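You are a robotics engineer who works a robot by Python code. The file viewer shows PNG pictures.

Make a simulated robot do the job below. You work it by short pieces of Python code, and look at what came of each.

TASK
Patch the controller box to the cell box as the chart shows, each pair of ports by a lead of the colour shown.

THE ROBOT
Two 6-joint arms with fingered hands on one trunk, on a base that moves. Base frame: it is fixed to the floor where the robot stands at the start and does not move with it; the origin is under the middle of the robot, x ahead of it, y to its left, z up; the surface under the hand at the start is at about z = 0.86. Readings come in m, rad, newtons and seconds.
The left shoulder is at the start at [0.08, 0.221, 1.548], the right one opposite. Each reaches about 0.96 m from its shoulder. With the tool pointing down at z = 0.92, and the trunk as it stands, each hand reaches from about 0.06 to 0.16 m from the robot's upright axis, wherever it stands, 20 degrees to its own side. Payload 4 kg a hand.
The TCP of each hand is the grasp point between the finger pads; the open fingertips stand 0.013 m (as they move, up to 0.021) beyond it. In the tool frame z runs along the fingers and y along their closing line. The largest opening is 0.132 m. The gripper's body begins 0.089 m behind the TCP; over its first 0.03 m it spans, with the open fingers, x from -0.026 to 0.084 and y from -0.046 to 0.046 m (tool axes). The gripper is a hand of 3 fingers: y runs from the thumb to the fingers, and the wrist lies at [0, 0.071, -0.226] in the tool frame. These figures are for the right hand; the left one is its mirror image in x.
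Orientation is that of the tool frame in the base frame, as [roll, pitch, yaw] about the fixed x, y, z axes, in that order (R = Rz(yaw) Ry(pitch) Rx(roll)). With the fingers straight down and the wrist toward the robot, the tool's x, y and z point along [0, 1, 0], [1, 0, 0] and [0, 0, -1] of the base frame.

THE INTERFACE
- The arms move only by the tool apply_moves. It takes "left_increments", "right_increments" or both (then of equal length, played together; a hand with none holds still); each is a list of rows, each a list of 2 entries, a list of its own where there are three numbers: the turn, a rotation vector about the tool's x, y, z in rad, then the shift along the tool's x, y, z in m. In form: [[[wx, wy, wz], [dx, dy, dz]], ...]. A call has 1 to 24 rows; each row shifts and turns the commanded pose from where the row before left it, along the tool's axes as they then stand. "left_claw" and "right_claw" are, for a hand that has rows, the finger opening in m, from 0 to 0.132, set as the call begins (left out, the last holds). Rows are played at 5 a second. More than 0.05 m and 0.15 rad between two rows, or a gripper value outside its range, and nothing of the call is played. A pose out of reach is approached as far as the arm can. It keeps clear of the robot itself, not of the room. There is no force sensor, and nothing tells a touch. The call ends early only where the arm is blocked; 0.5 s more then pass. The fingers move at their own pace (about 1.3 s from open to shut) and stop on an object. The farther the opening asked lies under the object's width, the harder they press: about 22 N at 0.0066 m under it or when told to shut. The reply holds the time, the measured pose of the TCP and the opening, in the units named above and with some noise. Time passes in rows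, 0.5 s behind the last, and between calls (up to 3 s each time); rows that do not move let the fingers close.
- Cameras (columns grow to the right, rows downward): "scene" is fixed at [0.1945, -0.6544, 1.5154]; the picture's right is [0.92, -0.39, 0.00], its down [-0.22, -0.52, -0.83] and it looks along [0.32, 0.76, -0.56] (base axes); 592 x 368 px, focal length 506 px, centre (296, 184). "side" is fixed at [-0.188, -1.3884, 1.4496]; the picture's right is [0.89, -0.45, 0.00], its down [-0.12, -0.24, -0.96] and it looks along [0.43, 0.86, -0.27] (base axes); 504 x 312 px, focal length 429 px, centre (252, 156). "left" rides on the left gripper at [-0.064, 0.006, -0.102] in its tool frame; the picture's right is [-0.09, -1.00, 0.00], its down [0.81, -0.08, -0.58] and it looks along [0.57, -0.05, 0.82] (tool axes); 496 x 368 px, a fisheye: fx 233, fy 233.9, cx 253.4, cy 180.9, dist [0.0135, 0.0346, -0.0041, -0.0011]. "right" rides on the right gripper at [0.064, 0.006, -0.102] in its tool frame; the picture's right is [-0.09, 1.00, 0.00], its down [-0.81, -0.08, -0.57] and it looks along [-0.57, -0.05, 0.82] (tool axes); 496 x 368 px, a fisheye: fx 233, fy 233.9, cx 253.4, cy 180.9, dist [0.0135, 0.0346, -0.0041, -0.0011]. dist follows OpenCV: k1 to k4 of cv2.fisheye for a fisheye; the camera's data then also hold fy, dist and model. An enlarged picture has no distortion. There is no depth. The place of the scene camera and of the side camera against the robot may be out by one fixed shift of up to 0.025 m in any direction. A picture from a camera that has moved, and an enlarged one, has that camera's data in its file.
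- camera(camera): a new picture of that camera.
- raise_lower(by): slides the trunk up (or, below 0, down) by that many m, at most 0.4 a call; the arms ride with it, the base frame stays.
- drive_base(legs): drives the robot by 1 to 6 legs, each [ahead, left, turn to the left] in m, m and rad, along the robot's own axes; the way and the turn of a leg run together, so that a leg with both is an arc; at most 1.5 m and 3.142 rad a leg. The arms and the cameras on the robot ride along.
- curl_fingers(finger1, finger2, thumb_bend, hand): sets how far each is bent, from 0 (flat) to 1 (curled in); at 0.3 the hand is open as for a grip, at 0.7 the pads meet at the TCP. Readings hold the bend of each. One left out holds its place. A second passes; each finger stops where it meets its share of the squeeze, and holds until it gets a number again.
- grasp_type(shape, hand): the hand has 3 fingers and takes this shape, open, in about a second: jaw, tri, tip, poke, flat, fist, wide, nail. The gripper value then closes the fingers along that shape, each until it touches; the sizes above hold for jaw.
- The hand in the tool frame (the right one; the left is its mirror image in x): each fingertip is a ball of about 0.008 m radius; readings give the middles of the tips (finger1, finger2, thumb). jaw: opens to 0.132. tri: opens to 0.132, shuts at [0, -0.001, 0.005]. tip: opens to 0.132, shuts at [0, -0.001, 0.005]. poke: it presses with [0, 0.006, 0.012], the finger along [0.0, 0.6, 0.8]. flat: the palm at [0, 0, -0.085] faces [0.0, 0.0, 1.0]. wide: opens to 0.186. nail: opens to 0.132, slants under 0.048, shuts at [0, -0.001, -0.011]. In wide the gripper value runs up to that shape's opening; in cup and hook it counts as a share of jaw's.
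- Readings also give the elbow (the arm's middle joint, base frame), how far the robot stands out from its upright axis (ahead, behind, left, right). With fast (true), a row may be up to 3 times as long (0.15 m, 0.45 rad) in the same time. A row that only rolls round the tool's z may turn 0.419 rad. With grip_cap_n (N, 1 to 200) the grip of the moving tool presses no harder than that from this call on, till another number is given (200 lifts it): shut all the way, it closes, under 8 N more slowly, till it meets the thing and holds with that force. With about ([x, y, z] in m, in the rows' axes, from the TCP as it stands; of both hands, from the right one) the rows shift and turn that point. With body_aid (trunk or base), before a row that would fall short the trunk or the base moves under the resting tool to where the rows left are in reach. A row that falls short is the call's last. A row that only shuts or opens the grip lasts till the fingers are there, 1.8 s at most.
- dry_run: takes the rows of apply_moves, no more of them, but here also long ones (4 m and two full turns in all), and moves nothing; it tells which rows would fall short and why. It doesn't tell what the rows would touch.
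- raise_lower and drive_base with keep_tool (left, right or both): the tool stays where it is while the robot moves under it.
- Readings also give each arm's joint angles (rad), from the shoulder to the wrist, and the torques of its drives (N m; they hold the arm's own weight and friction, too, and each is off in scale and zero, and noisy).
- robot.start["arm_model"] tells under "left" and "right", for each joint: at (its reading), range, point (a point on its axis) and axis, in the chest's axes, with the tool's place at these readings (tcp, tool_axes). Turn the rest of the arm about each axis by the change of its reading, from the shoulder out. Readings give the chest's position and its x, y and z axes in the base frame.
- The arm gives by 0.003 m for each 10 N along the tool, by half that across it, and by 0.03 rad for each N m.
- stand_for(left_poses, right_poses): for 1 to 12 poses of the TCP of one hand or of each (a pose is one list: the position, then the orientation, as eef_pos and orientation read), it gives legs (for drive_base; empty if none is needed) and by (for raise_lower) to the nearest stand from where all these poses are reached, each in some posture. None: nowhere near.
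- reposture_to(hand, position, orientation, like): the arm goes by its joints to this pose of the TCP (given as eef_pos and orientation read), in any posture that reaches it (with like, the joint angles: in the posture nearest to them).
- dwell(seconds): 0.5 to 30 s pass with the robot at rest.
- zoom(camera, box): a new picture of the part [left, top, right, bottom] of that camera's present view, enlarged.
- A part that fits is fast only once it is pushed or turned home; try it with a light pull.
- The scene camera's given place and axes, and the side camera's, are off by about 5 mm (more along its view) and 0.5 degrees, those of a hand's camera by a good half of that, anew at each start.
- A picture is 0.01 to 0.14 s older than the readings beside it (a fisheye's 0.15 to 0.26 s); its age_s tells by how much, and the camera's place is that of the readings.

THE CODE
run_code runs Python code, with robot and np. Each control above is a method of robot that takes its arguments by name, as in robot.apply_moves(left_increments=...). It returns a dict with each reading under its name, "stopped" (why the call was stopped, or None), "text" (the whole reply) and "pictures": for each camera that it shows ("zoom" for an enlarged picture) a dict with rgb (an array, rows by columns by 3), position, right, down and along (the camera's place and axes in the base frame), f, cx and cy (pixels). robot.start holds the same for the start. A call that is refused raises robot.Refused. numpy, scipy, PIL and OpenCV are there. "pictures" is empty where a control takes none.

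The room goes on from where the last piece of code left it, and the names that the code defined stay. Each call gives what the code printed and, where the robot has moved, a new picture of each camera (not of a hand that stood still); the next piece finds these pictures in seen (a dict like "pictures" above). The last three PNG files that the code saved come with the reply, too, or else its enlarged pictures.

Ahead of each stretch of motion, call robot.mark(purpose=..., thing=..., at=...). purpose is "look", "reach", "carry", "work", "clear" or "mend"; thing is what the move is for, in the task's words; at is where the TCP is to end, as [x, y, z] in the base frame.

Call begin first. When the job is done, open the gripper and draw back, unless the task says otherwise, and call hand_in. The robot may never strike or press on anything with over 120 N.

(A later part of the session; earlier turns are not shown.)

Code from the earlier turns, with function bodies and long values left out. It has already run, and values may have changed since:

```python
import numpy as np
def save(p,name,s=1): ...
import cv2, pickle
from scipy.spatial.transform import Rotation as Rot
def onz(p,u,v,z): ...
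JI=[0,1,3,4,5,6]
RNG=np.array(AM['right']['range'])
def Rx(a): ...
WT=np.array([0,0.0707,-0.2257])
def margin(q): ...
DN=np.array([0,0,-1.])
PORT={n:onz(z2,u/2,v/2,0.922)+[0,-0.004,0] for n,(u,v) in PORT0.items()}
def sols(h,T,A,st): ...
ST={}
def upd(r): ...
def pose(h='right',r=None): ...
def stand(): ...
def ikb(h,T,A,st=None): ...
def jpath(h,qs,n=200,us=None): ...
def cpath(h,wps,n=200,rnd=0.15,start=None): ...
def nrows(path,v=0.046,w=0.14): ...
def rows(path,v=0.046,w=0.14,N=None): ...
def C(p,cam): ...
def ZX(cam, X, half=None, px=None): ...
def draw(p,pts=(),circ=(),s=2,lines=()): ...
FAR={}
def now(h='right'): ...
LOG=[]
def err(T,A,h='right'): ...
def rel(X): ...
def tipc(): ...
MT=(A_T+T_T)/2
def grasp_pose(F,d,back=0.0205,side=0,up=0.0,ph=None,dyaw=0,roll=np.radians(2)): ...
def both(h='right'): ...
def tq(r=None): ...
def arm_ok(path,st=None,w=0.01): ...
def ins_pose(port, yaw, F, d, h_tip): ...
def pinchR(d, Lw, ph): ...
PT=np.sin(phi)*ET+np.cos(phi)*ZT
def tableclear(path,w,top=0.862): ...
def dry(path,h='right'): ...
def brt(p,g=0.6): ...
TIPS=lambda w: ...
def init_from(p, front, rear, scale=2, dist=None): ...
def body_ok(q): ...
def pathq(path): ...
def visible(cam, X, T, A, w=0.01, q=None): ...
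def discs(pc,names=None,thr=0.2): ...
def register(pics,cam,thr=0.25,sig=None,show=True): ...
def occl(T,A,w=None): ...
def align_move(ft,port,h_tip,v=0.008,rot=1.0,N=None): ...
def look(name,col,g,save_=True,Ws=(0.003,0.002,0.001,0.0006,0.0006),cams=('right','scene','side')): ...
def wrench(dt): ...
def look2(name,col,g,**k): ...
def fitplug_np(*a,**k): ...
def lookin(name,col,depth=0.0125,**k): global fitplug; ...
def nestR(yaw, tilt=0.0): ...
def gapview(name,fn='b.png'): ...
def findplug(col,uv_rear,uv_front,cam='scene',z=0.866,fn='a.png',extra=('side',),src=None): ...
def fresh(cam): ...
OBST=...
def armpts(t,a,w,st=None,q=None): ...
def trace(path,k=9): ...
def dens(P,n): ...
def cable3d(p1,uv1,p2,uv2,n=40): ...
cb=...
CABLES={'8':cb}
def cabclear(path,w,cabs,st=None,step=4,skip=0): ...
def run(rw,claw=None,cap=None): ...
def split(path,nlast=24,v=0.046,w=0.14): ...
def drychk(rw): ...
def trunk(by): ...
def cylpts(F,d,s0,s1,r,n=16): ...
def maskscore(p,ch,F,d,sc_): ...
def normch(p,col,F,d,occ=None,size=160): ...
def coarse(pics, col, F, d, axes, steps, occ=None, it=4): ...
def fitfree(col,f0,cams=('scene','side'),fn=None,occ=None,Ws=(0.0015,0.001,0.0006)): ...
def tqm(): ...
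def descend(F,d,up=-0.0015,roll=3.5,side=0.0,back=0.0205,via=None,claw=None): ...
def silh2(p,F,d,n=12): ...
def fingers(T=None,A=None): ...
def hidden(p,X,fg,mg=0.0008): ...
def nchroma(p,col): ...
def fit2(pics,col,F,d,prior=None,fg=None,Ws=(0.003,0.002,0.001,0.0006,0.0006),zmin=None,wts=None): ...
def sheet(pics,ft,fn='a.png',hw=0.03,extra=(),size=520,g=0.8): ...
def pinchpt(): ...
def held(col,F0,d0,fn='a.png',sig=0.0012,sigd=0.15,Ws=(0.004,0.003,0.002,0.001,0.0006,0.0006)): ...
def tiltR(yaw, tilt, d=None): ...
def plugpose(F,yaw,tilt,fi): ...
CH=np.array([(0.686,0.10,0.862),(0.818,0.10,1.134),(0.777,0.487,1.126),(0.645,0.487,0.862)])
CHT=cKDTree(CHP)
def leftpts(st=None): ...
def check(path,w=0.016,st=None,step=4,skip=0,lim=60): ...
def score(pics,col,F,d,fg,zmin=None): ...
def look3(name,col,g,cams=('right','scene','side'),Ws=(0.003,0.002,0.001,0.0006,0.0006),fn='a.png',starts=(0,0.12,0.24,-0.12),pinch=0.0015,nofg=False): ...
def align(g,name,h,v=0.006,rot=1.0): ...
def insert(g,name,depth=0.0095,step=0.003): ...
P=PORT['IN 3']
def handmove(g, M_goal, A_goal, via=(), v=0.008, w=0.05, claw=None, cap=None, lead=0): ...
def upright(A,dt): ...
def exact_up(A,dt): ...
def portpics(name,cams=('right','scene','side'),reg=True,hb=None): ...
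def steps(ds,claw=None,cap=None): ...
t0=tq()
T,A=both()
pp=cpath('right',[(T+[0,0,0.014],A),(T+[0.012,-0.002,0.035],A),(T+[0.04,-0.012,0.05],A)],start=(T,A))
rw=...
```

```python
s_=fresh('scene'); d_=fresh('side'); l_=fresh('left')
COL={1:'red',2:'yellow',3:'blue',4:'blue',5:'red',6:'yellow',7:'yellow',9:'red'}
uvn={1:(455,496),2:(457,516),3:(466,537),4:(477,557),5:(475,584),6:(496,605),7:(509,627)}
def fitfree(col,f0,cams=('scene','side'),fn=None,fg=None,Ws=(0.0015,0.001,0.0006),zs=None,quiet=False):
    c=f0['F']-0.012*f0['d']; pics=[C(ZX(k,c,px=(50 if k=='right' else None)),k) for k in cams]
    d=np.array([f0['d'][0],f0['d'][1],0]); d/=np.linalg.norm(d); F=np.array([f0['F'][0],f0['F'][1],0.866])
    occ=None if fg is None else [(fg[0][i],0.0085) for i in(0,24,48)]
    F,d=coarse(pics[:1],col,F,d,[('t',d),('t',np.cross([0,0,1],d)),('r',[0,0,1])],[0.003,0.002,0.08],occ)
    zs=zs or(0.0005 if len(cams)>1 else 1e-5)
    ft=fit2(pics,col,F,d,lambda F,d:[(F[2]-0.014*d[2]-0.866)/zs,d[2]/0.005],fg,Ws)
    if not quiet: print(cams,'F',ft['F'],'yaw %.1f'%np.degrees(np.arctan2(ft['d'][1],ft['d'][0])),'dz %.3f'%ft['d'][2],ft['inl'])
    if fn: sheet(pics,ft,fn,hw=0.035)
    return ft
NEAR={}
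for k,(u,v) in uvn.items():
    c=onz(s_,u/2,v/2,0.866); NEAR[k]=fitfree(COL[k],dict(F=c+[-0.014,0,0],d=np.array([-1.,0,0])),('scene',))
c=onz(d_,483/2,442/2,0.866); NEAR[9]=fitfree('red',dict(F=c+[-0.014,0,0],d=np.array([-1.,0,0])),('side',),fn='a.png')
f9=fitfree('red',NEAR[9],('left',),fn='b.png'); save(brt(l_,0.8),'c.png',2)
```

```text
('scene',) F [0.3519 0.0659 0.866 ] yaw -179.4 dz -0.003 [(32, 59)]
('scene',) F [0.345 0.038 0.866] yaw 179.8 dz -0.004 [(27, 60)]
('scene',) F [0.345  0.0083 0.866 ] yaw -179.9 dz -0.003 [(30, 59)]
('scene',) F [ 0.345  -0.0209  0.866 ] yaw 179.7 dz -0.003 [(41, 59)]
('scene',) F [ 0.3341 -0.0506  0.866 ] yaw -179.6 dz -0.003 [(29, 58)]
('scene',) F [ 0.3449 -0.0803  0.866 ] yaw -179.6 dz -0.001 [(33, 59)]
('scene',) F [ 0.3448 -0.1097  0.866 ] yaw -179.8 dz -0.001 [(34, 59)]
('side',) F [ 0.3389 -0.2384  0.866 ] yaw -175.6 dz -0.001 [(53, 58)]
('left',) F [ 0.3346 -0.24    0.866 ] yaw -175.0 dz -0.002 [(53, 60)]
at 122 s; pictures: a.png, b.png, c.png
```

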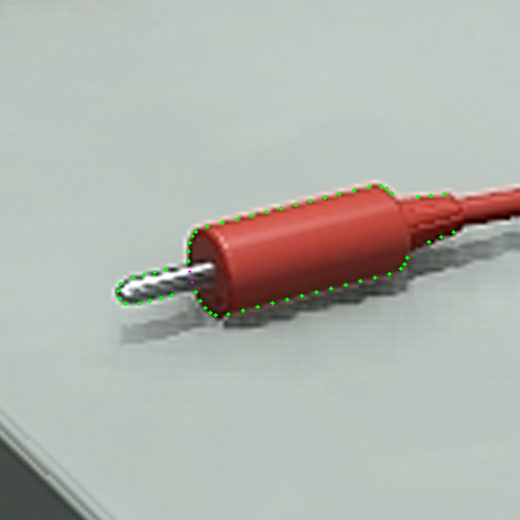

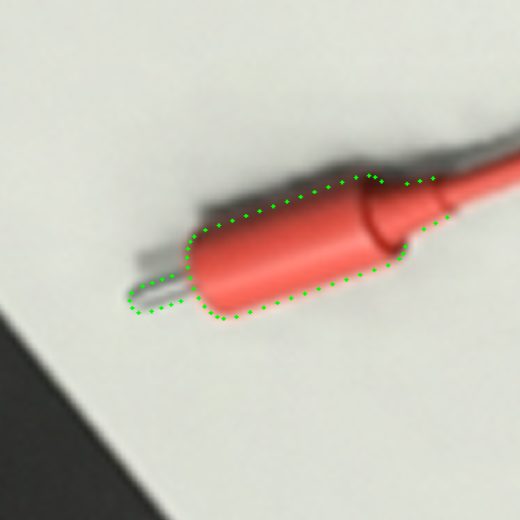

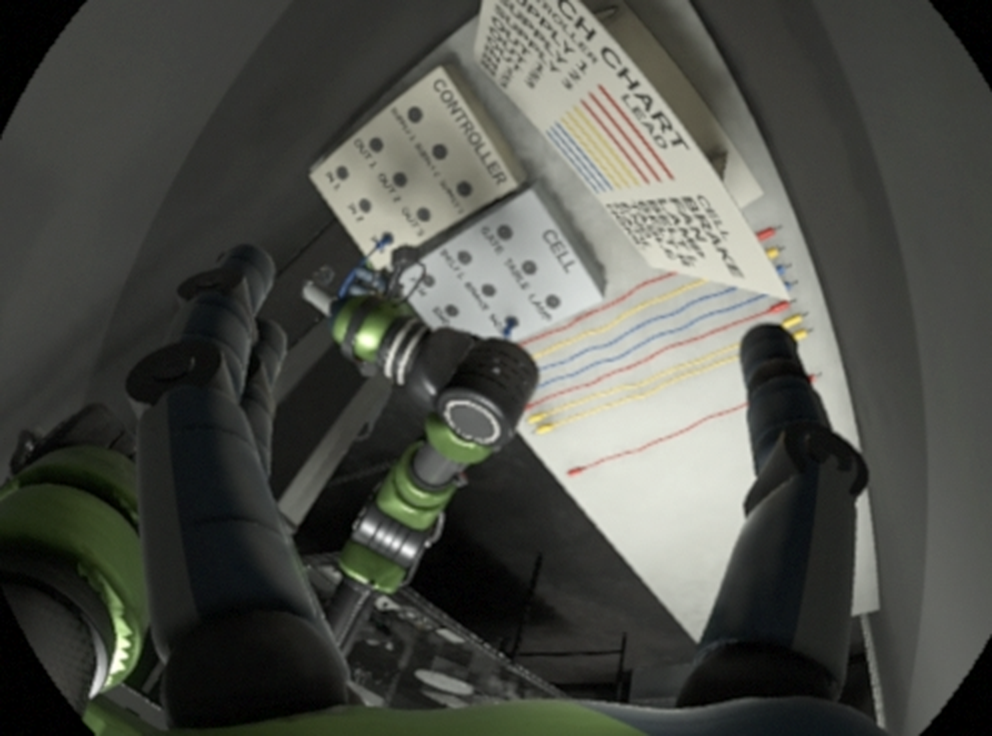

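```python
c=onz(s_,1043/2,540/2,0.866); f9=fitfree('red',dict(F=c+[0.014,0,0],d=np.array([1.,0,0])),('scene',),fn='a.png')
np.set_printoptions(precision=2); st0=stand(); nom=dict(F=MT+0.022*PT,d=PT)
print('now',ST['right_joint angles'])
for tz in (1.3,1.34,1.38,1.42,1.5):
    st=(st0[0],st0[1],st0[2],tz); o=[]
    for nm,(T,A) in [('far',grasp_pose(f9['F'],f9['d'])),('LAMP130',plugpose(PORT['LAMP'],130,0,nom)),('LAMP160',plugpose(PORT['LAMP'],160,0,nom)),('near-120',grasp_pose([0.37,-0.21,0.866],[-0.5,-0.866,0])),('near-140',grasp_pose([0.36,-0.21,0.866],[-0.77,-0.64,0])),('near7',grasp_pose(NEAR[7]['F'],NEAR[7]['d']))]:
        q=ikb('right',T,A,st); o.append('%s %s'%(nm,None if q is None else '%s m%.2f b%.2f'%(q[[3,4,5,6]],margin(q),body_ok(q))))
    print(tz,' | '.join(o))
np.set_printoptions(precision=4)
```

```text
('scene',) F [ 0.8477 -0.2012  0.8661] yaw 4.0 dz 0.007 [(48, 60)]
now [-0.463, 0.449, 0.0, 1.288, 1.501, -1.754, 2.042]
1.3 far [ 0.97  0.94 -1.29  0.24] m0.62 b0.34 | LAMP130 [ 1.68  0.94 -1.78  2.66] m0.22 b0.30 | LAMP160 [ 1.39  1.05 -2.06  2.32] m-0.06 b0.35 | near-120 [ 1.94 -0.99 -1.7   2.83] m0.17 b0.12 | near-140 [ 1.78 -1.03 -1.89  2.98] m0.03 b0.17 | near7 [ 1.53 -0.96 -2.37 -2.87] m-0.37 b0.24
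1.34 far [ 0.81  0.97 -1.21  0.12] m0.46 b0.34 | LAMP130 [ 1.62  0.92 -1.72  2.58] m0.28 b0.29 | LAMP160 [ 1.33  1.01 -2.01  2.23] m-0.01 b0.34 | near-120 [ 1.84 -0.98 -1.63  2.93] m0.07 b0.11 | near-140 [ 1.68 -1.   -1.83  3.08] m-0.08 b0.17 | near7 [ 1.43 -0.88 -2.31 -2.74] m-0.30 b0.24
1.38 far [ 0.56  1.04 -1.12 -0.04] m0.21 b0.36 | LAMP130 [ 1.55  0.91 -1.66  2.5 ] m0.34 b0.28 | LAMP160 [ 1.26  0.98 -1.96  2.14] m0.05 b0.33 | near-120 [ 1.73 -0.98 -1.57  3.02] m-0.02 b0.11 | near-140 [ 1.56 -0.98 -1.76 -3.11] m-0.10 b0.17 | near7 [ 1.31 -0.8  -2.23 -2.63] m-0.22 b0.24
1.42 far None | LAMP130 [ 1.47  0.91 -1.6   2.41] m0.41 b0.27 | LAMP160 [ 1.16  0.94 -1.9   2.04] m0.11 b0.33 | near-120 [ 1.61 -0.98 -1.5   3.12] m-0.12 b0.11 | near-140 [ 1.43 -0.97 -1.7  -3.01] m-0.00 b0.17 | near7 [ 1.16 -0.74 -2.14 -2.52] m-0.13 b0.25
1.5 far None | LAMP130 [ 1.25  0.92 -1.46  2.23] m0.55 b0.27 | LAMP160 [ 0.89  0.89 -1.74  1.84] m0.26 b0.34 | near-120 [ 1.3  -1.01 -1.37 -2.95] m0.05 b0.13 | near-140 [ 1.1  -0.95 -1.55 -2.79] m0.21 b0.20 | near7 [ 0.73 -0.65 -1.89 -2.3 ] m0.11 b0.29
at 122 s; pictures: a.png
```

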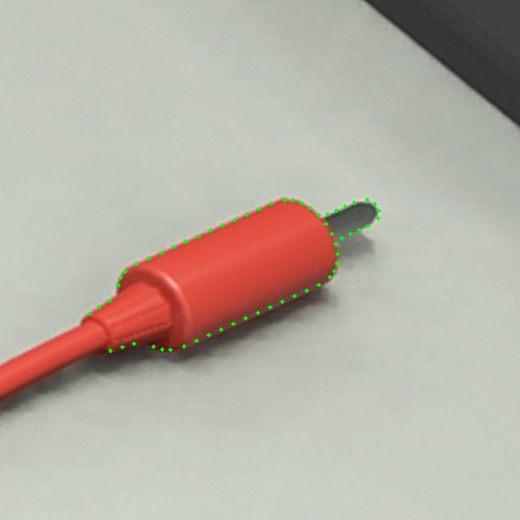

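```python
np.set_printoptions(precision=2)
def ikf(T,A,st=None):
    st=stand() if st is None else st; ss=[q for q in sols('right',T,A,st) if q[5]>0]; return ss[0] if ss else None
def sh(T,A,st=None):
    q=ikf(T,A,st); return 'None' if q is None else '%s m%.2f b%.2f'%(q[[3,4,5,6]],margin(q),body_ok(q))
NEAR[9]['F']=np.array([0.337,-0.239,0.866])
for k in (9,7,6,5,4,3,2,1): print('near',k,sh(*grasp_pose(NEAR[k]['F'],NEAR[k]['d'])),'|',sh(*grasp_pose(NEAR[k]['F'],NEAR[k]['d'],up=0.03)))
for nm in PORT:
    print(nm,' | '.join('%d %s'%(y,sh(*plugpose(PORT[nm]+[0,0,0.02],y,0,nom))) for y in(0,20,40,60)))
for nm in('LAMP','BELT R','TABLE','END','GATE','FAN'):
    o=[]
    for b in(-45,-60,-75,-90):
        d=np.array([np.cos(np.radians(b)),np.sin(np.radians(b)),0]); o.append('%d %s'%(b,sh(*grasp_pose(PORT[nm]+0.405*d,d))))
    print('2nd',nm,' | '.join(o))
np.set_printoptions(precision=4)
```

```text
near 9 [0.72 2.32 1.7  0.63] m0.31 b0.28 | [0.92 2.3  1.79 0.53] m0.22 b0.26
near 7 [0.72 2.5  1.89 0.85] m0.12 b0.29 | [0.92 2.46 2.   0.76] m0.01 b0.27
near 6 [0.71 2.54 1.92 0.9 ] m0.09 b0.29 | [0.91 2.5  2.03 0.81] m-0.02 b0.27
near 5 [0.77 2.58 1.97 0.94] m0.04 b0.28 | [0.95 2.54 2.08 0.86] m-0.07 b0.26
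near 4 [0.64 2.64 1.96 1.02] m0.05 b0.30 | [0.86 2.6  2.08 0.93] m-0.08 b0.27
near 3 [0.58 2.68 1.95 1.07] m0.05 b0.31 | [0.82 2.65 2.09 0.99] m-0.09 b0.28
near 2 [0.48 2.74 1.94 1.14] m0.07 b0.32 | [0.77 2.7  2.1  1.06] m-0.09 b0.29
near 1 None | [0.63 2.75 2.07 1.13] m-0.06 b0.31
GATE 0 [1.39 2.21 1.66 2.01] m0.35 b0.20 | 20 [1.55 2.28 1.37 1.72] m0.58 b0.18 | 40 [1.64 2.48 1.08 1.37] m0.38 b0.16 | 60 [1.66 2.85 0.87 0.88] m0.01 b0.16
TABLE 0 [1.55 2.22 1.61 1.92] m0.40 b0.18 | 20 [1.68 2.32 1.31 1.63] m0.54 b0.15 | 40 [1.75 2.57 1.03 1.25] m0.30 b0.14 | 60 [1.75 2.99 0.85 0.71] m-0.12 b0.14
LAMP 0 [1.68 2.23 1.54 1.83] m0.46 b0.15 | 20 [1.79 2.38 1.23 1.53] m0.48 b0.13 | 40 [1.83 2.68 0.96 1.1 ] m0.19 b0.12 | 60 [ 1.81 -3.14  0.85  0.52] m-0.28 b0.12
BELT L 0 [1.57 2.2  1.78 2.04] m0.22 b0.16 | 20 [1.71 2.25 1.49 1.78] m0.52 b0.13 | 40 [1.81 2.42 1.18 1.46] m0.44 b0.12 | 60 [1.84 2.75 0.93 1.  ] m0.11 b0.11
BRAKE 0 [1.72 2.2  1.73 1.97] m0.28 b0.13 | 20 [1.85 2.28 1.42 1.71] m0.58 b0.11 | 40 [1.92 2.49 1.1  1.36] m0.37 b0.09 | 60 [1.93 2.89 0.88 0.83] m-0.03 b0.08
HOME 0 [1.85 2.21 1.65 1.89] m0.36 b0.11 | 20 [1.95 2.33 1.32 1.62] m0.53 b0.08 | 40 [2.   2.59 1.   1.21] m0.27 b0.06 | 60 [1.99 3.07 0.85 0.61] m-0.21 b0.06
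FAN 0 [1.7  2.19 1.92 2.11] m0.09 b0.13 | 20 [1.84 2.22 1.62 1.87] m0.39 b0.11 | 40 [1.93 2.34 1.29 1.59] m0.52 b0.09 | 60 [1.98 2.63 0.99 1.17] m0.24 b0.07
END 0 [1.85 2.18 1.86 2.05] m0.14 b0.10 | 20 [1.97 2.24 1.54 1.82] m0.46 b0.08 | 40 [2.05 2.39 1.19 1.51] m0.47 b0.08 | 60 [2.07 2.75 0.9  1.01] m0.11 b0.08
BELT R 0 [1.98 2.19 1.78 1.99] m0.23 b0.08 | 20 [2.07 2.27 1.43 1.75] m0.49 b0.09 | 40 [2.13 2.48 1.06 1.39] m0.39 b0.09 | 60 [2.14 2.95 0.82 0.76] m-0.08 b0.08
SUPPLY 1 0 None | 20 [0.76 2.2  1.39 2.1 ] m0.41 b0.24 | 40 [1.02 2.29 1.14 1.75] m0.57 b0.23 | 60 [1.14 2.52 0.87 1.34] m0.35 b0.23
SUPPLY 2 0 [0.82 2.23 1.66 2.28] m0.34 b0.24 | 20 [1.11 2.23 1.43 1.96] m0.58 b0.22 | 40 [1.28 2.34 1.16 1.63] m0.52 b0.21 | 60 [1.36 2.6  0.9  1.21] m0.26 b0.21
SUPPLY 3 0 [1.14 2.21 1.7  2.14] m0.31 b0.22 | 20 [1.35 2.24 1.43 1.85] m0.57 b0.20 | 40 [1.48 2.39 1.15 1.52] m0.47 b0.18 | 60 [1.53 2.69 0.9  1.09] m0.17 b0.18
OUT 1 0 [0.6  2.27 1.72 2.45] m0.25 b0.22 | 20 [1.   2.21 1.54 2.09] m0.47 b0.20 | 40 [1.21 2.28 1.27 1.78] m0.59 b0.19 | 60 [1.33 2.47 1.   1.41] m0.39 b0.19
OUT 2 0 [1.04 2.24 1.81 2.28] m0.20 b0.20 | 20 [1.28 2.22 1.57 1.98] m0.44 b0.18 | 40 [1.45 2.31 1.28 1.68] m0.55 b0.17 | 60 [1.53 2.53 1.01 1.3 ] m0.33 b0.17
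OUT 3 0 [1.32 2.21 1.83 2.17] m0.17 b0.18 | 20 [1.5  2.22 1.56 1.9 ] m0.45 b0.16 | 40 [1.63 2.34 1.26 1.6 ] m0.52 b0.15 | 60 [1.7  2.6  0.99 1.2 ] m0.26 b0.14
IN 1 0 [0.82 2.29 1.87 2.45] m0.14 b0.18 | 20 [1.13 2.21 1.67 2.12] m0.34 b0.16 | 40 [1.34 2.25 1.4  1.83] m0.61 b0.16 | 60 [1.46 2.41 1.12 1.5 ] m0.45 b0.15
IN 2 0 [1.18 2.24 1.94 2.32] m0.07 b0.16 | 20 [1.4  2.21 1.7  2.03] m0.31 b0.15 | 40 [1.56 2.27 1.41 1.76] m0.59 b0.14 | 60 [1.66 2.45 1.12 1.42] m0.41 b0.13
IN 3 0 [1.43 2.21 1.96 2.22] m0.04 b0.15 | 20 [1.61 2.2  1.7  1.97] m0.31 b0.13 | 40 [1.74 2.29 1.39 1.7 ] m0.57 b0.12 | 60 [1.82 2.5  1.09 1.35] m0.36 b0.11
2nd LAMP -45 None | -60 [ 0.43  1.8   0.24 -0.09] m0.08 b0.34 | -75 [ 0.88  2.12  0.51 -0.31] m0.53 b0.25 | -90 [ 1.12  2.11  0.77 -0.18] m0.75 b0.19
2nd BELT R -45 [ 1.11  2.97  0.29 -1.38] m-0.11 b0.19 | -60 [ 1.28  2.53  0.4  -0.84] m0.33 b0.14 | -75 [ 1.43  2.27  0.57 -0.48] m0.59 b0.09 | -90 [ 1.54  2.13  0.78 -0.2 ] m0.73 b0.04
2nd TABLE -45 None | -60 [0.37 1.7  0.33 0.09] m0.02 b0.35 | -75 [ 0.86  2.07  0.62 -0.19] m0.51 b0.25 | -90 [ 1.1   2.09  0.89 -0.08] m0.75 b0.20
2nd END -45 [ 1.08  2.6   0.33 -0.95] m0.26 b0.20 | -60 [ 1.27  2.32  0.5  -0.57] m0.54 b0.15 | -75 [ 1.42  2.17  0.72 -0.29] m0.69 b0.09 | -90 [ 1.53  2.1   0.97 -0.06] m0.76 b0.05
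2nd GATE -45 None | -60 None | -75 [ 0.8   2.02  0.71 -0.07] m0.45 b0.27 | -90 [1.05 2.08 1.   0.02] m0.70 b0.21
2nd FAN -45 [ 1.02  2.35  0.4  -0.63] m0.51 b0.21 | -60 [ 1.22  2.2   0.62 -0.38] m0.66 b0.16 | -75 [ 1.38  2.12  0.86 -0.16] m0.74 b0.11 | -90 [1.49 2.11 1.15 0.05] m0.76 b0.07
at 122 s; pictures: none, as the robot has not moved
```

```python
from scipy.linalg import solve as lsolve
BOXES=[(np.array([0.338,0.098,0.8]),np.array([0.602,0.286,0.92])),(np.array([0.33,0.30,0.8]),np.array([0.595,0.49,0.92]))]
CN=np.cross(CH[1]-CH[0],CH[3]-CH[0]); CN/=np.linalg.norm(CN); CN*=-np.sign(CN[0])
class Lead:
    def __init__(s,X,Lg=0.062,wp=0.3,mu=0.6,L=0.435):
        s.n=len(X); s.X=np.array(X,float); nc=s.n-3; s.l=np.r_[0.039,np.full(nc,L/nc),0.039]; s.EI=Lg**3; s.mu=mu
        s.w=np.r_[0,s.l]/2+np.r_[s.l,0]/2; s.w[[0,-1]]=wp*0.6; s.w[[1,-2]]=wp*0.4+s.l[1]/2
        s.r=np.full(s.n,0.00175); s.r[[0,1,-2,-1]]=0.006; s.N=s.w.copy(); s.nrm=np.tile([0,0,1.],(s.n,1))
        D=np.zeros((s.n-2,s.n)); h=s.l[1]
        for i in range(s.n-2):
            D[i,i]=1/s.l[i]; D[i,i+1]=-1/s.l[i]-1/s.l[i+1]; D[i,i+2]=1/s.l[i+1]; D[i]*=np.sqrt(s.EI/h*(2 if i in(0,s.n-3) else 1))
        s.KB=np.kron(D.T@D,np.eye(3))
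    def sdf(s,X):
        d=np.where(X[:,0]>0.297,X[:,2]-0.86,np.hypot(0.297-X[:,0],np.maximum(X[:,2]-0.86,0))); n=np.tile([0,0,1.],(len(X),1))
        for lo,hi in BOXES:
            q=np.maximum(lo-X,X-hi); sg=np.where(X>(lo+hi)/2,1,-1); qq=np.maximum(q,0); e=np.linalg.norm(qq,axis=1); ins=e==0
            nn=qq*sg/np.maximum(e,1e-9)[:,None]; k=q.argmax(1); nn[ins]=(np.eye(3)[k]*sg)[ins]; e=np.where(ins,q.max(1),e); m=e<d; d=np.where(m,e,d); n[m]=nn[m]
        q=np.c_[-(X-CH[0])@CN,X[:,1]-0.10]; ins=(q[:,0]>-0.02)&(q[:,1]>-0.02)&(X[:,2]<1.13)&(X[:,0]<0.87); e=-q.min(1); m=ins&(e<d); d=np.where(m,e,d); n[m]=np.where((q[:,0]<q[:,1])[:,None],CN,[0,-1.,0])[m]
        return d-s.r,n
    def step(s,fix,it=14):
        X0=s.X.copy(); X=s.X.copy(); idx=np.array(list(fix))%s.n; tg=np.array(list(fix.values())); ks=2e4; kc=3e2; I=np.eye(3)
        for k in range(it):
            H=s.KB.copy(); g=(s.KB@X.ravel()).reshape(-1,3); g[:,2]+=s.w; H4=H.reshape(s.n,3,s.n,3)
            e=np.diff(X,axis=0); L=np.linalg.norm(e,axis=1); u=e/L[:,None]; f=ks*(L-s.l); g[1:]+=f[:,None]*u; g[:-1]-=f[:,None]*u
            uu=u[:,:,None]*u[:,None]; B=ks*uu+(np.clip(f,0,2)/L)[:,None,None]*(I-uu); i=np.arange(s.n-1)
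            H4[i,:,i,:]+=B; H4[i+1,:,i+1,:]+=B; H4[i,:,i+1,:]-=B; H4[i+1,:,i,:]-=B
            d,n=s.sdf(X); c=d<0; N=np.where(c,-kc*d,0); g-=N[:,None]*n; nn=n[:,:,None]*n[:,None]; Dg=(kc*c)[:,None,None]*nn
            s.N=0.6*s.N+0.4*np.minimum(N,1.0); dx=X-X0; dt=dx-n*(dx*n).sum(1)[:,None]; kf=s.mu*s.N/np.sqrt((dt**2).sum(1)+1e-4**2); g+=kf[:,None]*dt; Dg+=kf[:,None,None]*(I-nn)+0.3*I
            g[idx]+=ks*(X[idx]-tg); Dg[idx]+=ks*I; i=np.arange(s.n); H4[i,:,i,:]+=Dg
            dX=-lsolve(H,g.ravel(),assume_a='pos',check_finite=False).reshape(-1,3); m=np.abs(dX).max(); X+=dX*min(1,0.004/max(m,1e-9))
        s.X=X
    def follow(s,Fs,ds,end=0,other=None,ds_=0.004):
        for (F0,d0),(F1,d1) in zip(zip(Fs[:-1],ds[:-1]),zip(Fs[1:],ds[1:])):
            n=max(1,int(np.ceil(max(np.linalg.norm(F1-F0),0.04*np.linalg.norm(d1-d0))/ds_)))
            for u in np.arange(1,n+1)/n:
                F=F0+u*(F1-F0); d=d0+u*(d1-d0); d/=np.linalg.norm(d); fx={0:F,1:F-0.039*d} if end==0 else{-1:F,-2:F-0.039*d}
                if other is not None: fx.update({-1:other,-2:other+[0,0,0.039]} if end==0 else{0:other,1:other+[0,0,0.039]})
                s.step(fx,8)
        for k in range(8): s.step(fx)
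def straight(Fn,dn,Ff,df,n=28):
    a=Fn-0.039*dn; b=Ff-0.039*df; X=np.r_[[Fn],np.linspace(a,b,n-2),[Ff]]; X[2:-2,2]=0.8618; X[2:-2,1]+=0.003*np.sin(np.arange(n-4)*0.9); return X
def plugtrack(path,fi,step=4): 
    pp=path[::step]+[path[-1]]; return [t+a@fi['F'] for t,a in pp],[a@fi['d'] for t,a in pp]
def topview(curves,fn='a.png',pts=()):
    S=900; im=np.full((760,1000,3),235,np.uint8); f=lambda X:np.c_[(0.55-np.atleast_2d(X)[:,1])*S,(0.95-np.atleast_2d(X)[:,0])*S].astype(np.int32)
    for lo,hi in BOXES: cv2.rectangle(im,tuple(f(lo)[0].tolist()),tuple(f(hi)[0].tolist()),(120,120,120),1)
    cv2.polylines(im,[f(CH)],True,(120,120,120),1); cv2.line(im,tuple(f([0.297,0.55])[0].tolist()),tuple(f([0.297,-0.55])[0].tolist()),(0,0,0),1)
    for k,v in PORT.items(): cv2.circle(im,tuple(f(v)[0].tolist()),6,(60,60,60),1); cv2.putText(im,k,tuple((f(v)[0]+[-22,20]).tolist()),0,0.33,(0,0,0))
    for k in LEFT: cv2.polylines(im,[f(np.array([NEAR[k]['F'],FAR[k]['F']]))],False,(190,190,190),2)
    for X,c in curves: cv2.polylines(im,[f(X)],False,c,2,cv2.LINE_AA)
    save(im,fn)
LEFT=[1,2,3,4,5,6,7]
# calibration: the finished loop HOME - IN 3
a,b=PORT['HOME'],PORT['IN 3']; th=np.linspace(0,np.pi,26); side=np.array([-0.925,-0.38,0])
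X=np.r_[[a],(a+b)/2+[0,0,0.039]-np.outer(np.cos(th),(b-a)/2)+np.outer(np.sin(th),0.11*side+[0,0,0.11]),[b]]
import time; cv=[]
for Lg in(0.062,0.07,0.08,0.09):
    t1=time.time(); ld=Lead(X,Lg=Lg)
    for k in range(40): ld.step({0:a,1:a+[0,0,0.039],-1:b,-2:b+[0,0,0.039]})
    print(Lg,ld.X[14].round(3),ld.X[:,2].max().round(3),time.time()-t1); cv.append(ld.X)
save(draw(brt(fresh('side'),0.8),lines=cv,s=3)[300:600,450:800].repeat(3,0).repeat(3,1),'a.png')
```

```text
0.062 [0.319 0.197 0.889] 0.982 0.3508150577545166
0.07 [0.319 0.198 0.905] 0.989 0.29122209548950195
0.08 [0.309 0.197 0.93 ] 0.993 0.2770998477935791
0.09 [0.302 0.194 0.997] 1.012 0.2851705551147461
at 122 s; pictures: a.png
```

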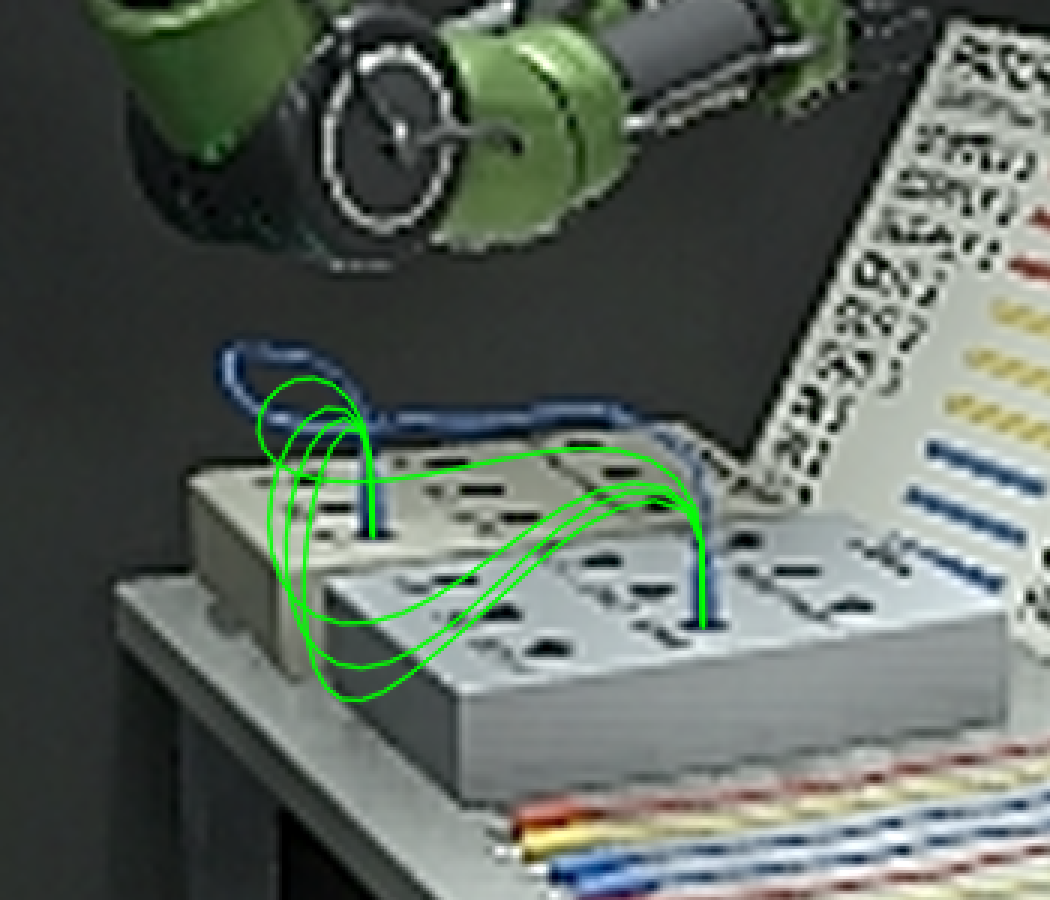

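```python
F8=np.array([0.6436,-0.18,0.866]); d8=np.array([0.24,-0.97,0]); a=PORT['HOME']
cur=np.r_[[a+[0,0,0.039]],cb[1:-1],[F8-0.039*d8]]; print('len',np.linalg.norm(np.diff(cur,axis=0),axis=1).sum())
X=np.r_[[a],dens(cur,26),[F8]]; cv=[]
for Lg,mu in((0.062,0.6),(0.08,0.6),(0.095,0.6),(0.095,1.0)):
    ld=Lead(X,Lg=Lg,mu=mu,L=0.42)
    for k in range(30): ld.step({0:a,1:a+[0,0,0.039]})
    print(Lg,mu,'apex',ld.X[ld.X[:,2].argmax()].round(3),'mid',ld.X[13].round(3),X[13].round(3),'end',ld.X[-1].round(3)); cv.append(ld.X)
print(np.linalg.norm(f9['F']-NEAR[9]['F'])-0.078,[round(np.linalg.norm(FAR[k]['F']-NEAR[k]['F'])-0.078,3) for k in LEFT])
```

```text
len 0.4298221576869524
0.062 0.6 apex [0.49  0.127 0.982] mid [0.59  0.068 0.874] [0.606 0.067 0.915] end [ 0.643 -0.18   0.866]
0.08 0.6 apex [0.501 0.123 0.99 ] mid [0.59  0.063 0.894] [0.606 0.067 0.915] end [ 0.643 -0.18   0.866]
0.095 0.6 apex [0.511 0.114 0.998] mid [0.592 0.054 0.916] [0.606 0.067 0.915] end [ 0.643 -0.181  0.866]
0.095 1.0 apex [0.511 0.114 0.998] mid [0.591 0.055 0.916] [0.606 0.067 0.915] end [ 0.643 -0.18   0.866]
0.43406344727246676 [np.float64(0.415), np.float64(0.421), np.float64(0.43), np.float64(0.43), np.float64(0.431), np.float64(0.431), np.float64(0.431)]
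at 122 s; pictures: none, as the robot has not moved
```

```python
ikn=ikb
def ikb(h,T,A,st=None):
    st=stand() if st is None else st
    ss=[q for q in sols(h,T,A,st) if q[5]*BR>0]
    return ss[0] if ss else None
BR=1
def carry1(start,vias,name,yaw,fi,h=0.012):
    P=PORT[name]; wps=[plugpose(F,y,t,fi) for F,y,t in vias]+[plugpose(P+[0,-0.002,0.06],yaw,0,fi),plugpose(P+[0,0,0.0135+h],yaw,0,fi)]
    return cpath('right',wps,start=start)
def simcarry(k,path,fi,name,Lg=0.09,wp=0.3,mu=0.6,ff=None):
    ff=FAR[k] if ff is None else ff; Fs,ds=plugtrack(path,fi); L=np.linalg.norm(ff['F']-NEAR[k]['F'])-0.078+0.003
    ld=Lead(straight(Fs[0],ds[0],ff['F'],ff['d']),Lg=Lg,wp=wp,mu=mu,L=L); tr=[]
    Fs.append(PORT[name]); ds.append(DN)
    for i in range(0,len(Fs)-1,4): ld.follow(Fs[i:i+5],ds[i:i+5]); tr.append(ld.X[-1].copy())
    d=ld.X[-1]-ld.X[-2]; e=ld.X[-1]-PORT[name]
    print('  far plug',ld.X[-1].round(3),'yaw %.0f'%np.degrees(np.arctan2(d[1],d[0])),'dir %.0f dist %.2f'%(np.degrees(np.arctan2(e[1],e[0])),np.hypot(e[0],e[1]))); return ld,np.array(tr)
FAR[9]=f9; st9=grasp_pose(NEAR[9]['F'],NEAR[9]['d']); nom=dict(F=MT+0.0205*PT,d=PT); cv=[]
for vias,c in [([((0.345,-0.25,0.93),2,72),((0.38,-0.40,1.07),-10,30),((0.46,-0.14,1.10),10,8)],(255,0,0)),
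             ([((0.345,-0.245,0.93),2,72),((0.36,-0.32,1.12),-5,25),((0.46,-0.10,1.12),12,5)],(0,160,0)),
             ([((0.345,-0.245,0.93),2,72),((0.37,-0.22,1.08),0,25),((0.47,-0.02,1.08),16,5)],(0,0,255))]:
    pp=carry1(st9,vias,'LAMP',25,nom); print(check(pp,0.01)); t1=time.time()
    for wp in(0.15,0.5): ld,tr=simcarry(9,pp,nom,'LAMP',wp=wp); cv+=[(ld.X,c),(tr,(150,150,150))]
    print(time.time()-t1)
topview(cv)
```

```text
margin 0.02 body 0.09 q5max 1.79 dq 0.19 rows 22 {'cell': (27, 'B0', 199), 'table': (0, 'A0', 0)}
  far plug [ 0.711 -0.238  0.866] yaw -65 dir -66 dist 0.41
  far plug [ 0.736 -0.237  0.865] yaw -60 dir -62 dist 0.42
2.5428543090820312
margin 0.03 body 0.09 q5max 1.83 dq 0.19 rows 22 {'cell': (27, 'B0', 199), 'table': (0, 'A0', 0)}
  far plug [ 0.684 -0.236  0.866] yaw -70 dir -69 dist 0.39
  far plug [ 0.701 -0.233  0.865] yaw -52 dir -67 dist 0.40
2.501490592956543
margin 0.13 body 0.08 q5max 1.82 dq 0.17 rows 19 {'cell': (27, 'B0', 199), 'table': (0, 'A0', 0)}
  far plug [ 0.73  -0.212  0.866] yaw -61 dir -61 dist 0.39
  far plug [ 0.751 -0.207  0.865] yaw -48 dir -58 dist 0.40
2.288766860961914
at 122 s; pictures: a.png
```

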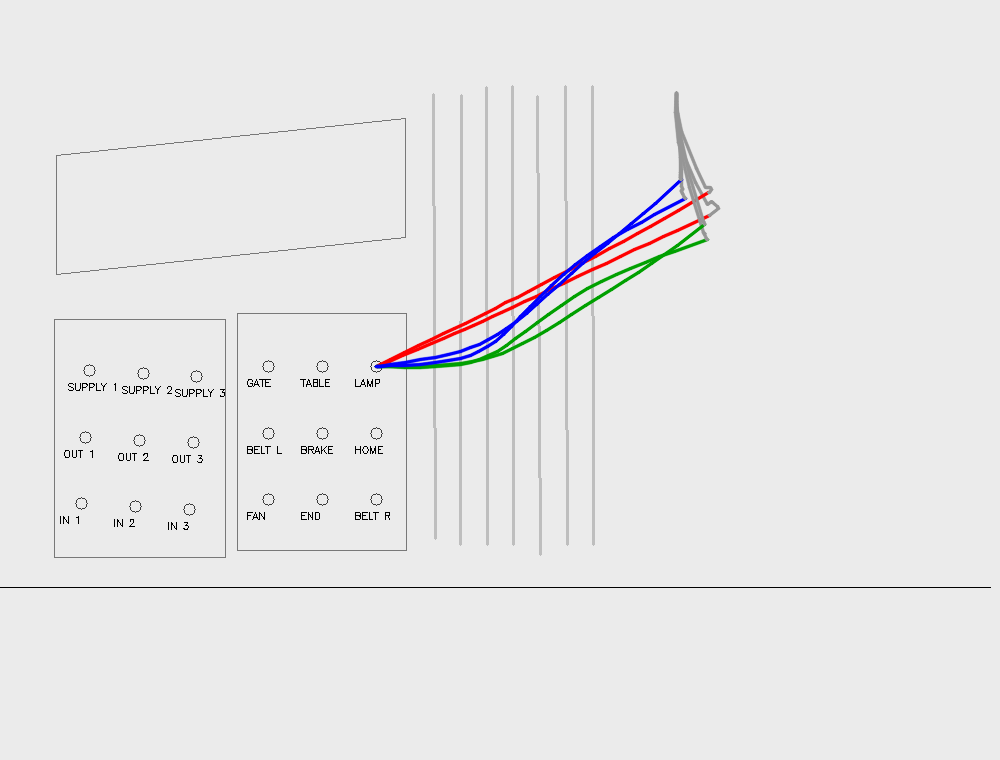

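```python
def check(path,w=0.016,st=None,step=4,skip=0,lim=60):
    o={}; mm=(9,0,0); bo=9; LP=leftpts(st); ql=np.array(ST['right_joint angles']) if np.linalg.norm(path[0][0]-pose()[0])<0.02 else ikb('right',*path[0],st); dq=0; st_=stand() if st is None else st
    for i,(t,a) in list(enumerate(path))[::step]+[(len(path)-1,path[-1])]:
        ss=sols('right',t,a,st_)
        if not ss: return 'unreachable at %d'%i
        q=min(ss,key=lambda q:np.abs(q-ql).sum()); dq=max(dq,np.abs(q-ql).max()); ql=q
        if i<skip: continue
        if margin(q)<mm[0]: mm=(round(float(margin(q)),2),i,int(np.where(np.arange(7)==2,9,np.minimum(q-RNG[:,0],RNG[:,1]-q)).argmin()))
        bo=min(bo,body_ok(q)); P,R,N=armpts(t,a,w,st,q)
        cs={k:np.linalg.norm(np.maximum(np.maximum(np.array(lo)-P,P-hi),0),axis=1)-R for k,(lo,hi) in OBST.items()}
        cs['face']=CHT.query(P)[0]-R; cs['leftarm']=np.linalg.norm(P[:,None]-LP[None],axis=2).min(1)-R-0.08
        for k,X in CABLES.items(): cs['cab'+k]=np.linalg.norm(P[:,None]-X[None],axis=2).min(1)-R
        for k,c in cs.items():
            j=c.argmin()
            if k not in o or c[j]*1e3<o[k][0]: o[k]=(round(float(c[j])*1e3),str(N[j]),i)
    return 'margin %s body %.2f dq %.2f rows %d qend %s '%(mm,bo,dq,nrows(path),ql[JI].round(2))+str({k:v for k,v in o.items() if v[0]<lim})
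def trace(path,k=9):
    for i in np.linspace(0,len(path)-1,k).astype(int):
        t,a=path[i]; q=ikb('right',t,a); print(i,t.round(3),'z',a[:,2].round(2),'W',(t+a@WT).round(2),None if q is None else q[JI].round(2))
a,b=PORT['HOME'],PORT['IN 3']; X=np.r_[[a],(a+b)/2+[0,0,0.039]-np.outer(np.cos(th),(b-a)/2)+np.outer(np.sin(th),0.11*side+[0,0,0.11]),[b]]
ld=Lead(X,Lg=0.097)
for k in range(40): ld.step({0:a,1:a+[0,0,0.039],-1:b,-2:b+[0,0,0.039]})
CABLES={'8':dens(ld.X,60)}
Tg,Ag=grasp_pose(NEAR[9]['F'],NEAR[9]['d'],roll=np.radians(3.5)); q3=ikb('right',Tg+[0,0,0.028],Ag); q2=ikb('right',Tg+[0.004,-0.005,0.07],Ag); print(q3,q2)
Q=lambda *x:np.array([x[0],x[1],0,*x[2:]])
for mid in ([Q(0.0,0.3,1.45,1.75,-0.9,1.7)],[Q(-0.1,0.25,1.5,1.7,-1.1,1.8),Q(0.2,0.25,1.5,2.1,0.5,1.0)],[Q(0.0,0.3,1.45,1.9,-0.6,1.5)]):
    pp=jpath('right',mid+[q2,q3],n=300); print(check(pp,0.012,step=3,skip=6))
trace(pp,12)
```

```text
[0.224  0.3584 0.     0.9035 2.2841 1.7881 0.5566] [0.2322 0.3226 0.     1.0869 2.2504 1.8768 0.434 ]
margin (0.13, 270, 5) body 0.25 dq 0.06 rows 37 qend [0.22 0.36 0.9  2.28 1.79 0.56] {'table': (28, 'A0', 299), 'face': (53, 'B0', 114)}
margin (0.13, 273, 5) body 0.23 dq 0.06 rows 37 qend [0.22 0.36 0.9  2.28 1.79 0.56] {'table': (28, 'A0', 299)}
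margin (0.13, 270, 5) body 0.25 dq 0.06 rows 37 qend [0.22 0.36 0.9  2.28 1.79 0.56] {'table': (28, 'A0', 299), 'face': (48, 'B0', 111)}
0 [0.42  0.337 1.091] z [-0.58  0.45 -0.68] W [0.57 0.19 1.2 ] [-0.46  0.46  1.26 -1.64  1.75 -1.11]
27 [0.503 0.321 1.116] z [-0.33  0.74 -0.59] W [0.58 0.11 1.19] [-0.32  0.41  1.34 -1.53  1.51 -1.22]
54 [0.595 0.275 1.14 ] z [ 0.03  0.88 -0.48] W [0.58 0.04 1.19] [-0.2   0.36  1.39 -1.42  1.25 -1.35]
81 [0.683 0.199 1.158] z [ 0.4   0.83 -0.39] W [ 0.58 -0.01  1.18] [-0.09  0.33  1.42 -1.33  0.95 -1.48]
108 [0.754 0.1   1.163] z [ 0.7   0.62 -0.36] W [ 0.57 -0.05  1.18] [-0.01  0.31  1.44 -1.25  0.64 -1.62]
135 [ 0.8   -0.026  1.143] z [ 0.87  0.24 -0.43] W [ 0.57 -0.08  1.18] [ 0.05  0.31  1.43 -1.18  0.25 -1.8 ]
163 [ 0.776 -0.183  1.075] z [ 0.73 -0.26 -0.64] W [ 0.57 -0.11  1.16] [0.11 0.31 1.4  2.03 0.28 1.12]
190 [ 0.663 -0.287  0.996] z [ 0.21 -0.52 -0.83] W [ 0.57 -0.13  1.15] [0.16 0.31 1.35 2.09 0.83 0.88]
217 [ 0.518 -0.306  0.953] z [-0.39 -0.44 -0.81] W [ 0.56 -0.15  1.13] [0.19 0.31 1.28 2.15 1.33 0.67]
244 [ 0.413 -0.274  0.949] z [-0.76 -0.2  -0.61] W [ 0.56 -0.16  1.1 ] [0.22 0.32 1.19 2.2  1.71 0.51]
271 [ 0.366 -0.246  0.948] z [-0.9  -0.06 -0.43] W [ 0.55 -0.17  1.07] [0.23 0.32 1.1  2.25 1.87 0.44]
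299 [ 0.359 -0.239  0.904] z [-0.9  -0.05 -0.42] W [ 0.55 -0.16  1.02] [0.22 0.36 0.9  2.28 1.79 0.56]
at 122 s; pictures: none, as the robot has not moved
```

```python
mid=[Q(-0.1,0.25,1.5,1.7,-1.1,1.8),Q(0.2,0.25,1.5,2.1,0.5,1.0)]
pp=jpath('right',mid+[q2,q3],n=300); rw=rows(pp,w=0.145); print(len(rw))
r1,r2=rw[:-24],rw[-24:]
pa,pb=split(pp,24,w=0.145); r1=rows(pa,w=0.145); print(len(r1),nrows(pb,w=0.145),ikb('right',*pa[-1]))
robot.mark(purpose='reach',thing='near plug of a red lead',at=Tg.tolist())
if drychk(r1):
    run(r1,claw=0.012,cap=14); print(ST['right_joint angles'])
    pb=jpath('right',[mid[1],q2,q3],n=300); print(check(pb,0.012,step=3)); r2=rows(pb,w=0.145); print(len(r2))
    if len(r2)<=24: print(robot.dry_run(right_increments=r2)['text'])
```

```text
36
13 24 [ 0.0255  0.2582  0.      1.489  -1.3092  0.641  -1.5603]
[0.026, 0.246, 0.0, 1.522, 1.799, -0.646, 1.614]
margin (0.13, 258, 5) body 0.23 dq 0.98 rows 25 qend [0.22 0.36 0.9  2.28 1.79 0.56] {'table': (29, 'A0', 299)}
25
at 127 s; pictures: scene, right, side
```

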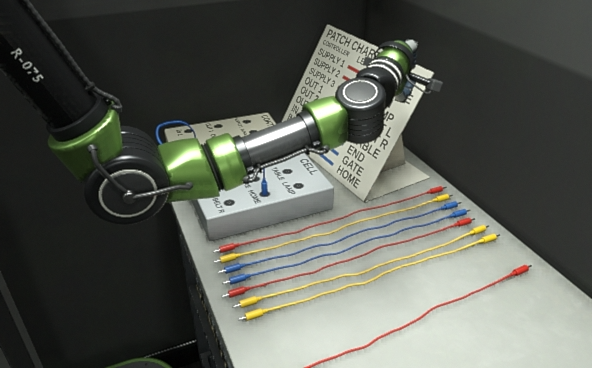

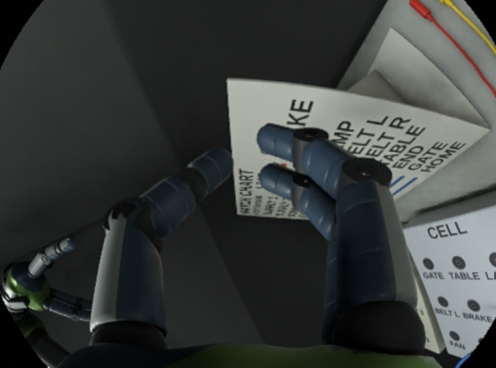

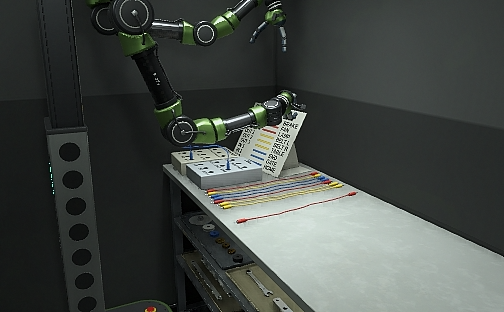

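```python
r2=rows(pb,v=0.0485,w=0.149,N=24); a=np.array(r2); print(np.linalg.norm(a[:,0],axis=1).max(),np.linalg.norm(a[:,1],axis=1).max())
d=robot.dry_run(right_increments=r2); print(d['text'],[k for k in d])
if 'every row is in reach' in d['text']:
    run(r2); print(ST['right_joint angles'],stand()); err(Tg+[0,0,0.028],Ag)
```

```text
0.1449649113083755 0.04410848526502374
right hand would fall short: row 7 (row 7: joint 4 at its end (1 is at the shoulder); short by 0.038 m and 0.14 rad; another posture of the arm reaches the last pose; with body_aid the robot looks for a place from which the rows are in reach)
right fingertips at the last pose, as now bent (base frame): [[0.348, -0.229, 0.914], [0.357, -0.22, 0.893], [0.36, -0.252, 0.894]] ['stopped', 'text', 'right hand would fall short', 'right fingertips at the last pose, as now bent (base frame)', 'pictures']
at 127 s; pictures: scene, side
```

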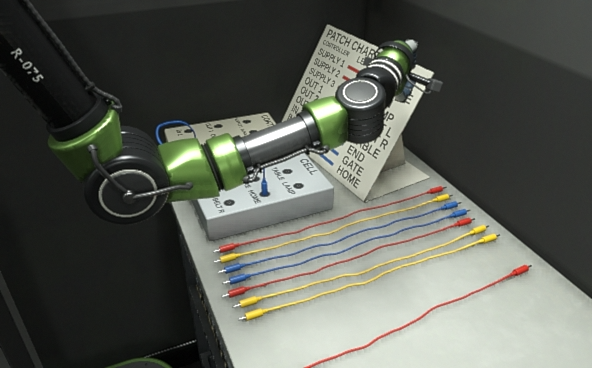

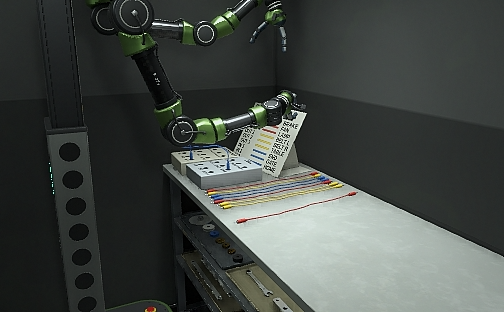

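```python
q2=ikb('right',Tg+[0.002,-0.003,0.06],Ag); pj=jpath('right',[q2],n=60); Ts=np.array([t for t,_ in pj]); u=(Ts[-1]-Ts[0])/np.linalg.norm(Ts[-1]-Ts[0])
print('off line',np.linalg.norm(np.cross(Ts-Ts[0],u),axis=1).max(),'zmin',Ts[:,2].min(),check(pj,0.012,step=1))
eul=lambda A:Rot.from_matrix(A).as_euler('xyz').tolist()
print(eul(pose()[1]),ST['right_orientation'])
try:
    r=upd(robot.reposture_to(hand='right',position=(Tg+[0.002,-0.003,0.06]).tolist(),orientation=eul(Ag),like=q2.tolist())); LOG.append(r); print(r['stopped'],r['time'],ST['right_joint angles'],stand())
except robot.Refused as e: print('refused',e)
```

```text
off line 0.23291908390719268 zmin 0.9059793413016565 margin (0.15, 59, 5) body 0.23 dq 0.97 rows 24 qend [0.23 0.32 1.06 2.26 1.86 0.46] {'table': (26, 'A0', 48)}
[-1.9749999999999996, 0.10400000000000031, -0.9079999999999999] [-1.975, 0.104, -0.908]
None 130.2 [0.229, 0.304, 0.0, 1.087, 2.255, 1.866, 0.452] (0.0051, 0.1634, 0.002, 1.5017)
at 130 s; pictures: scene, right, side
```

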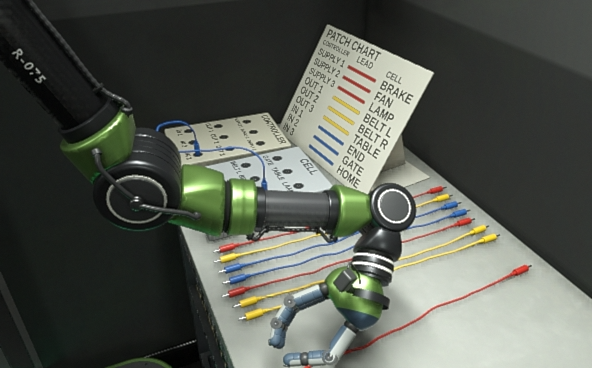

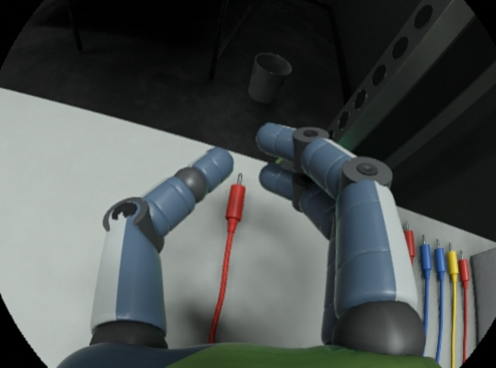

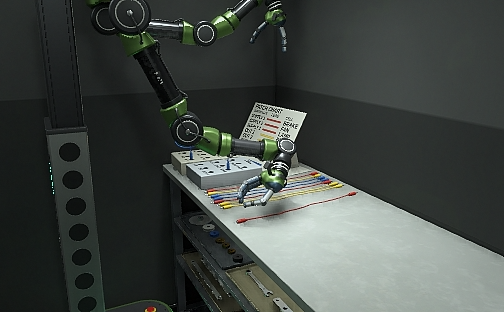

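```python
def handfit(col,f0,fn='a.png',zs=0.0012):
    robot.camera(camera='right'); tn,an=now(); ft=fitfree(col,f0,('right',),fn=fn,fg=fingers(tn,an),zs=zs,quiet=True,Ws=(0.002,0.0015,0.001,0.0006)); tn,an=now()
    print('plug',ft['F'],'yaw %.1f'%np.degrees(np.arctan2(ft['d'][1],ft['d'][0])),ft['inl'],'rel',rel(an.T@(ft['F']-tn))); return ft
def approach(ft,h=0.012,roll=3.5,back=0.0195,side=0.0):
    tn,an=now(); Tg,Ag=grasp_pose(ft['F'],ft['d'],back=back,side=side,up=h,roll=np.radians(roll))
    p=cpath('right',[(Tg,Ag)],start=(tn,an)); return run(rows(p,v=0.018,w=0.06))
fh=handfit('red',NEAR[9]); approach(fh); fh=handfit('red',fh,'b.png'); print(ST['right_bend'],rel(ST['right_fingertips']))
```

```text
plug [ 0.3402 -0.2376  0.8686] yaw -176.1 [(53, 60)] rel [ 19.03   7.76 -58.91]
plug [ 0.3424 -0.2392  0.8657] yaw -175.8 [(52, 57)] rel [ 17.34   0.45 -14.11]
[0.66, 0.67, 0.67] [[  8.68   5.95  20.63]
 [  0.32  15.78   0.35]
 [  0.03 -16.8   -0.42]]
at 132 s; pictures: scene, right, side, a.png, b.png
```

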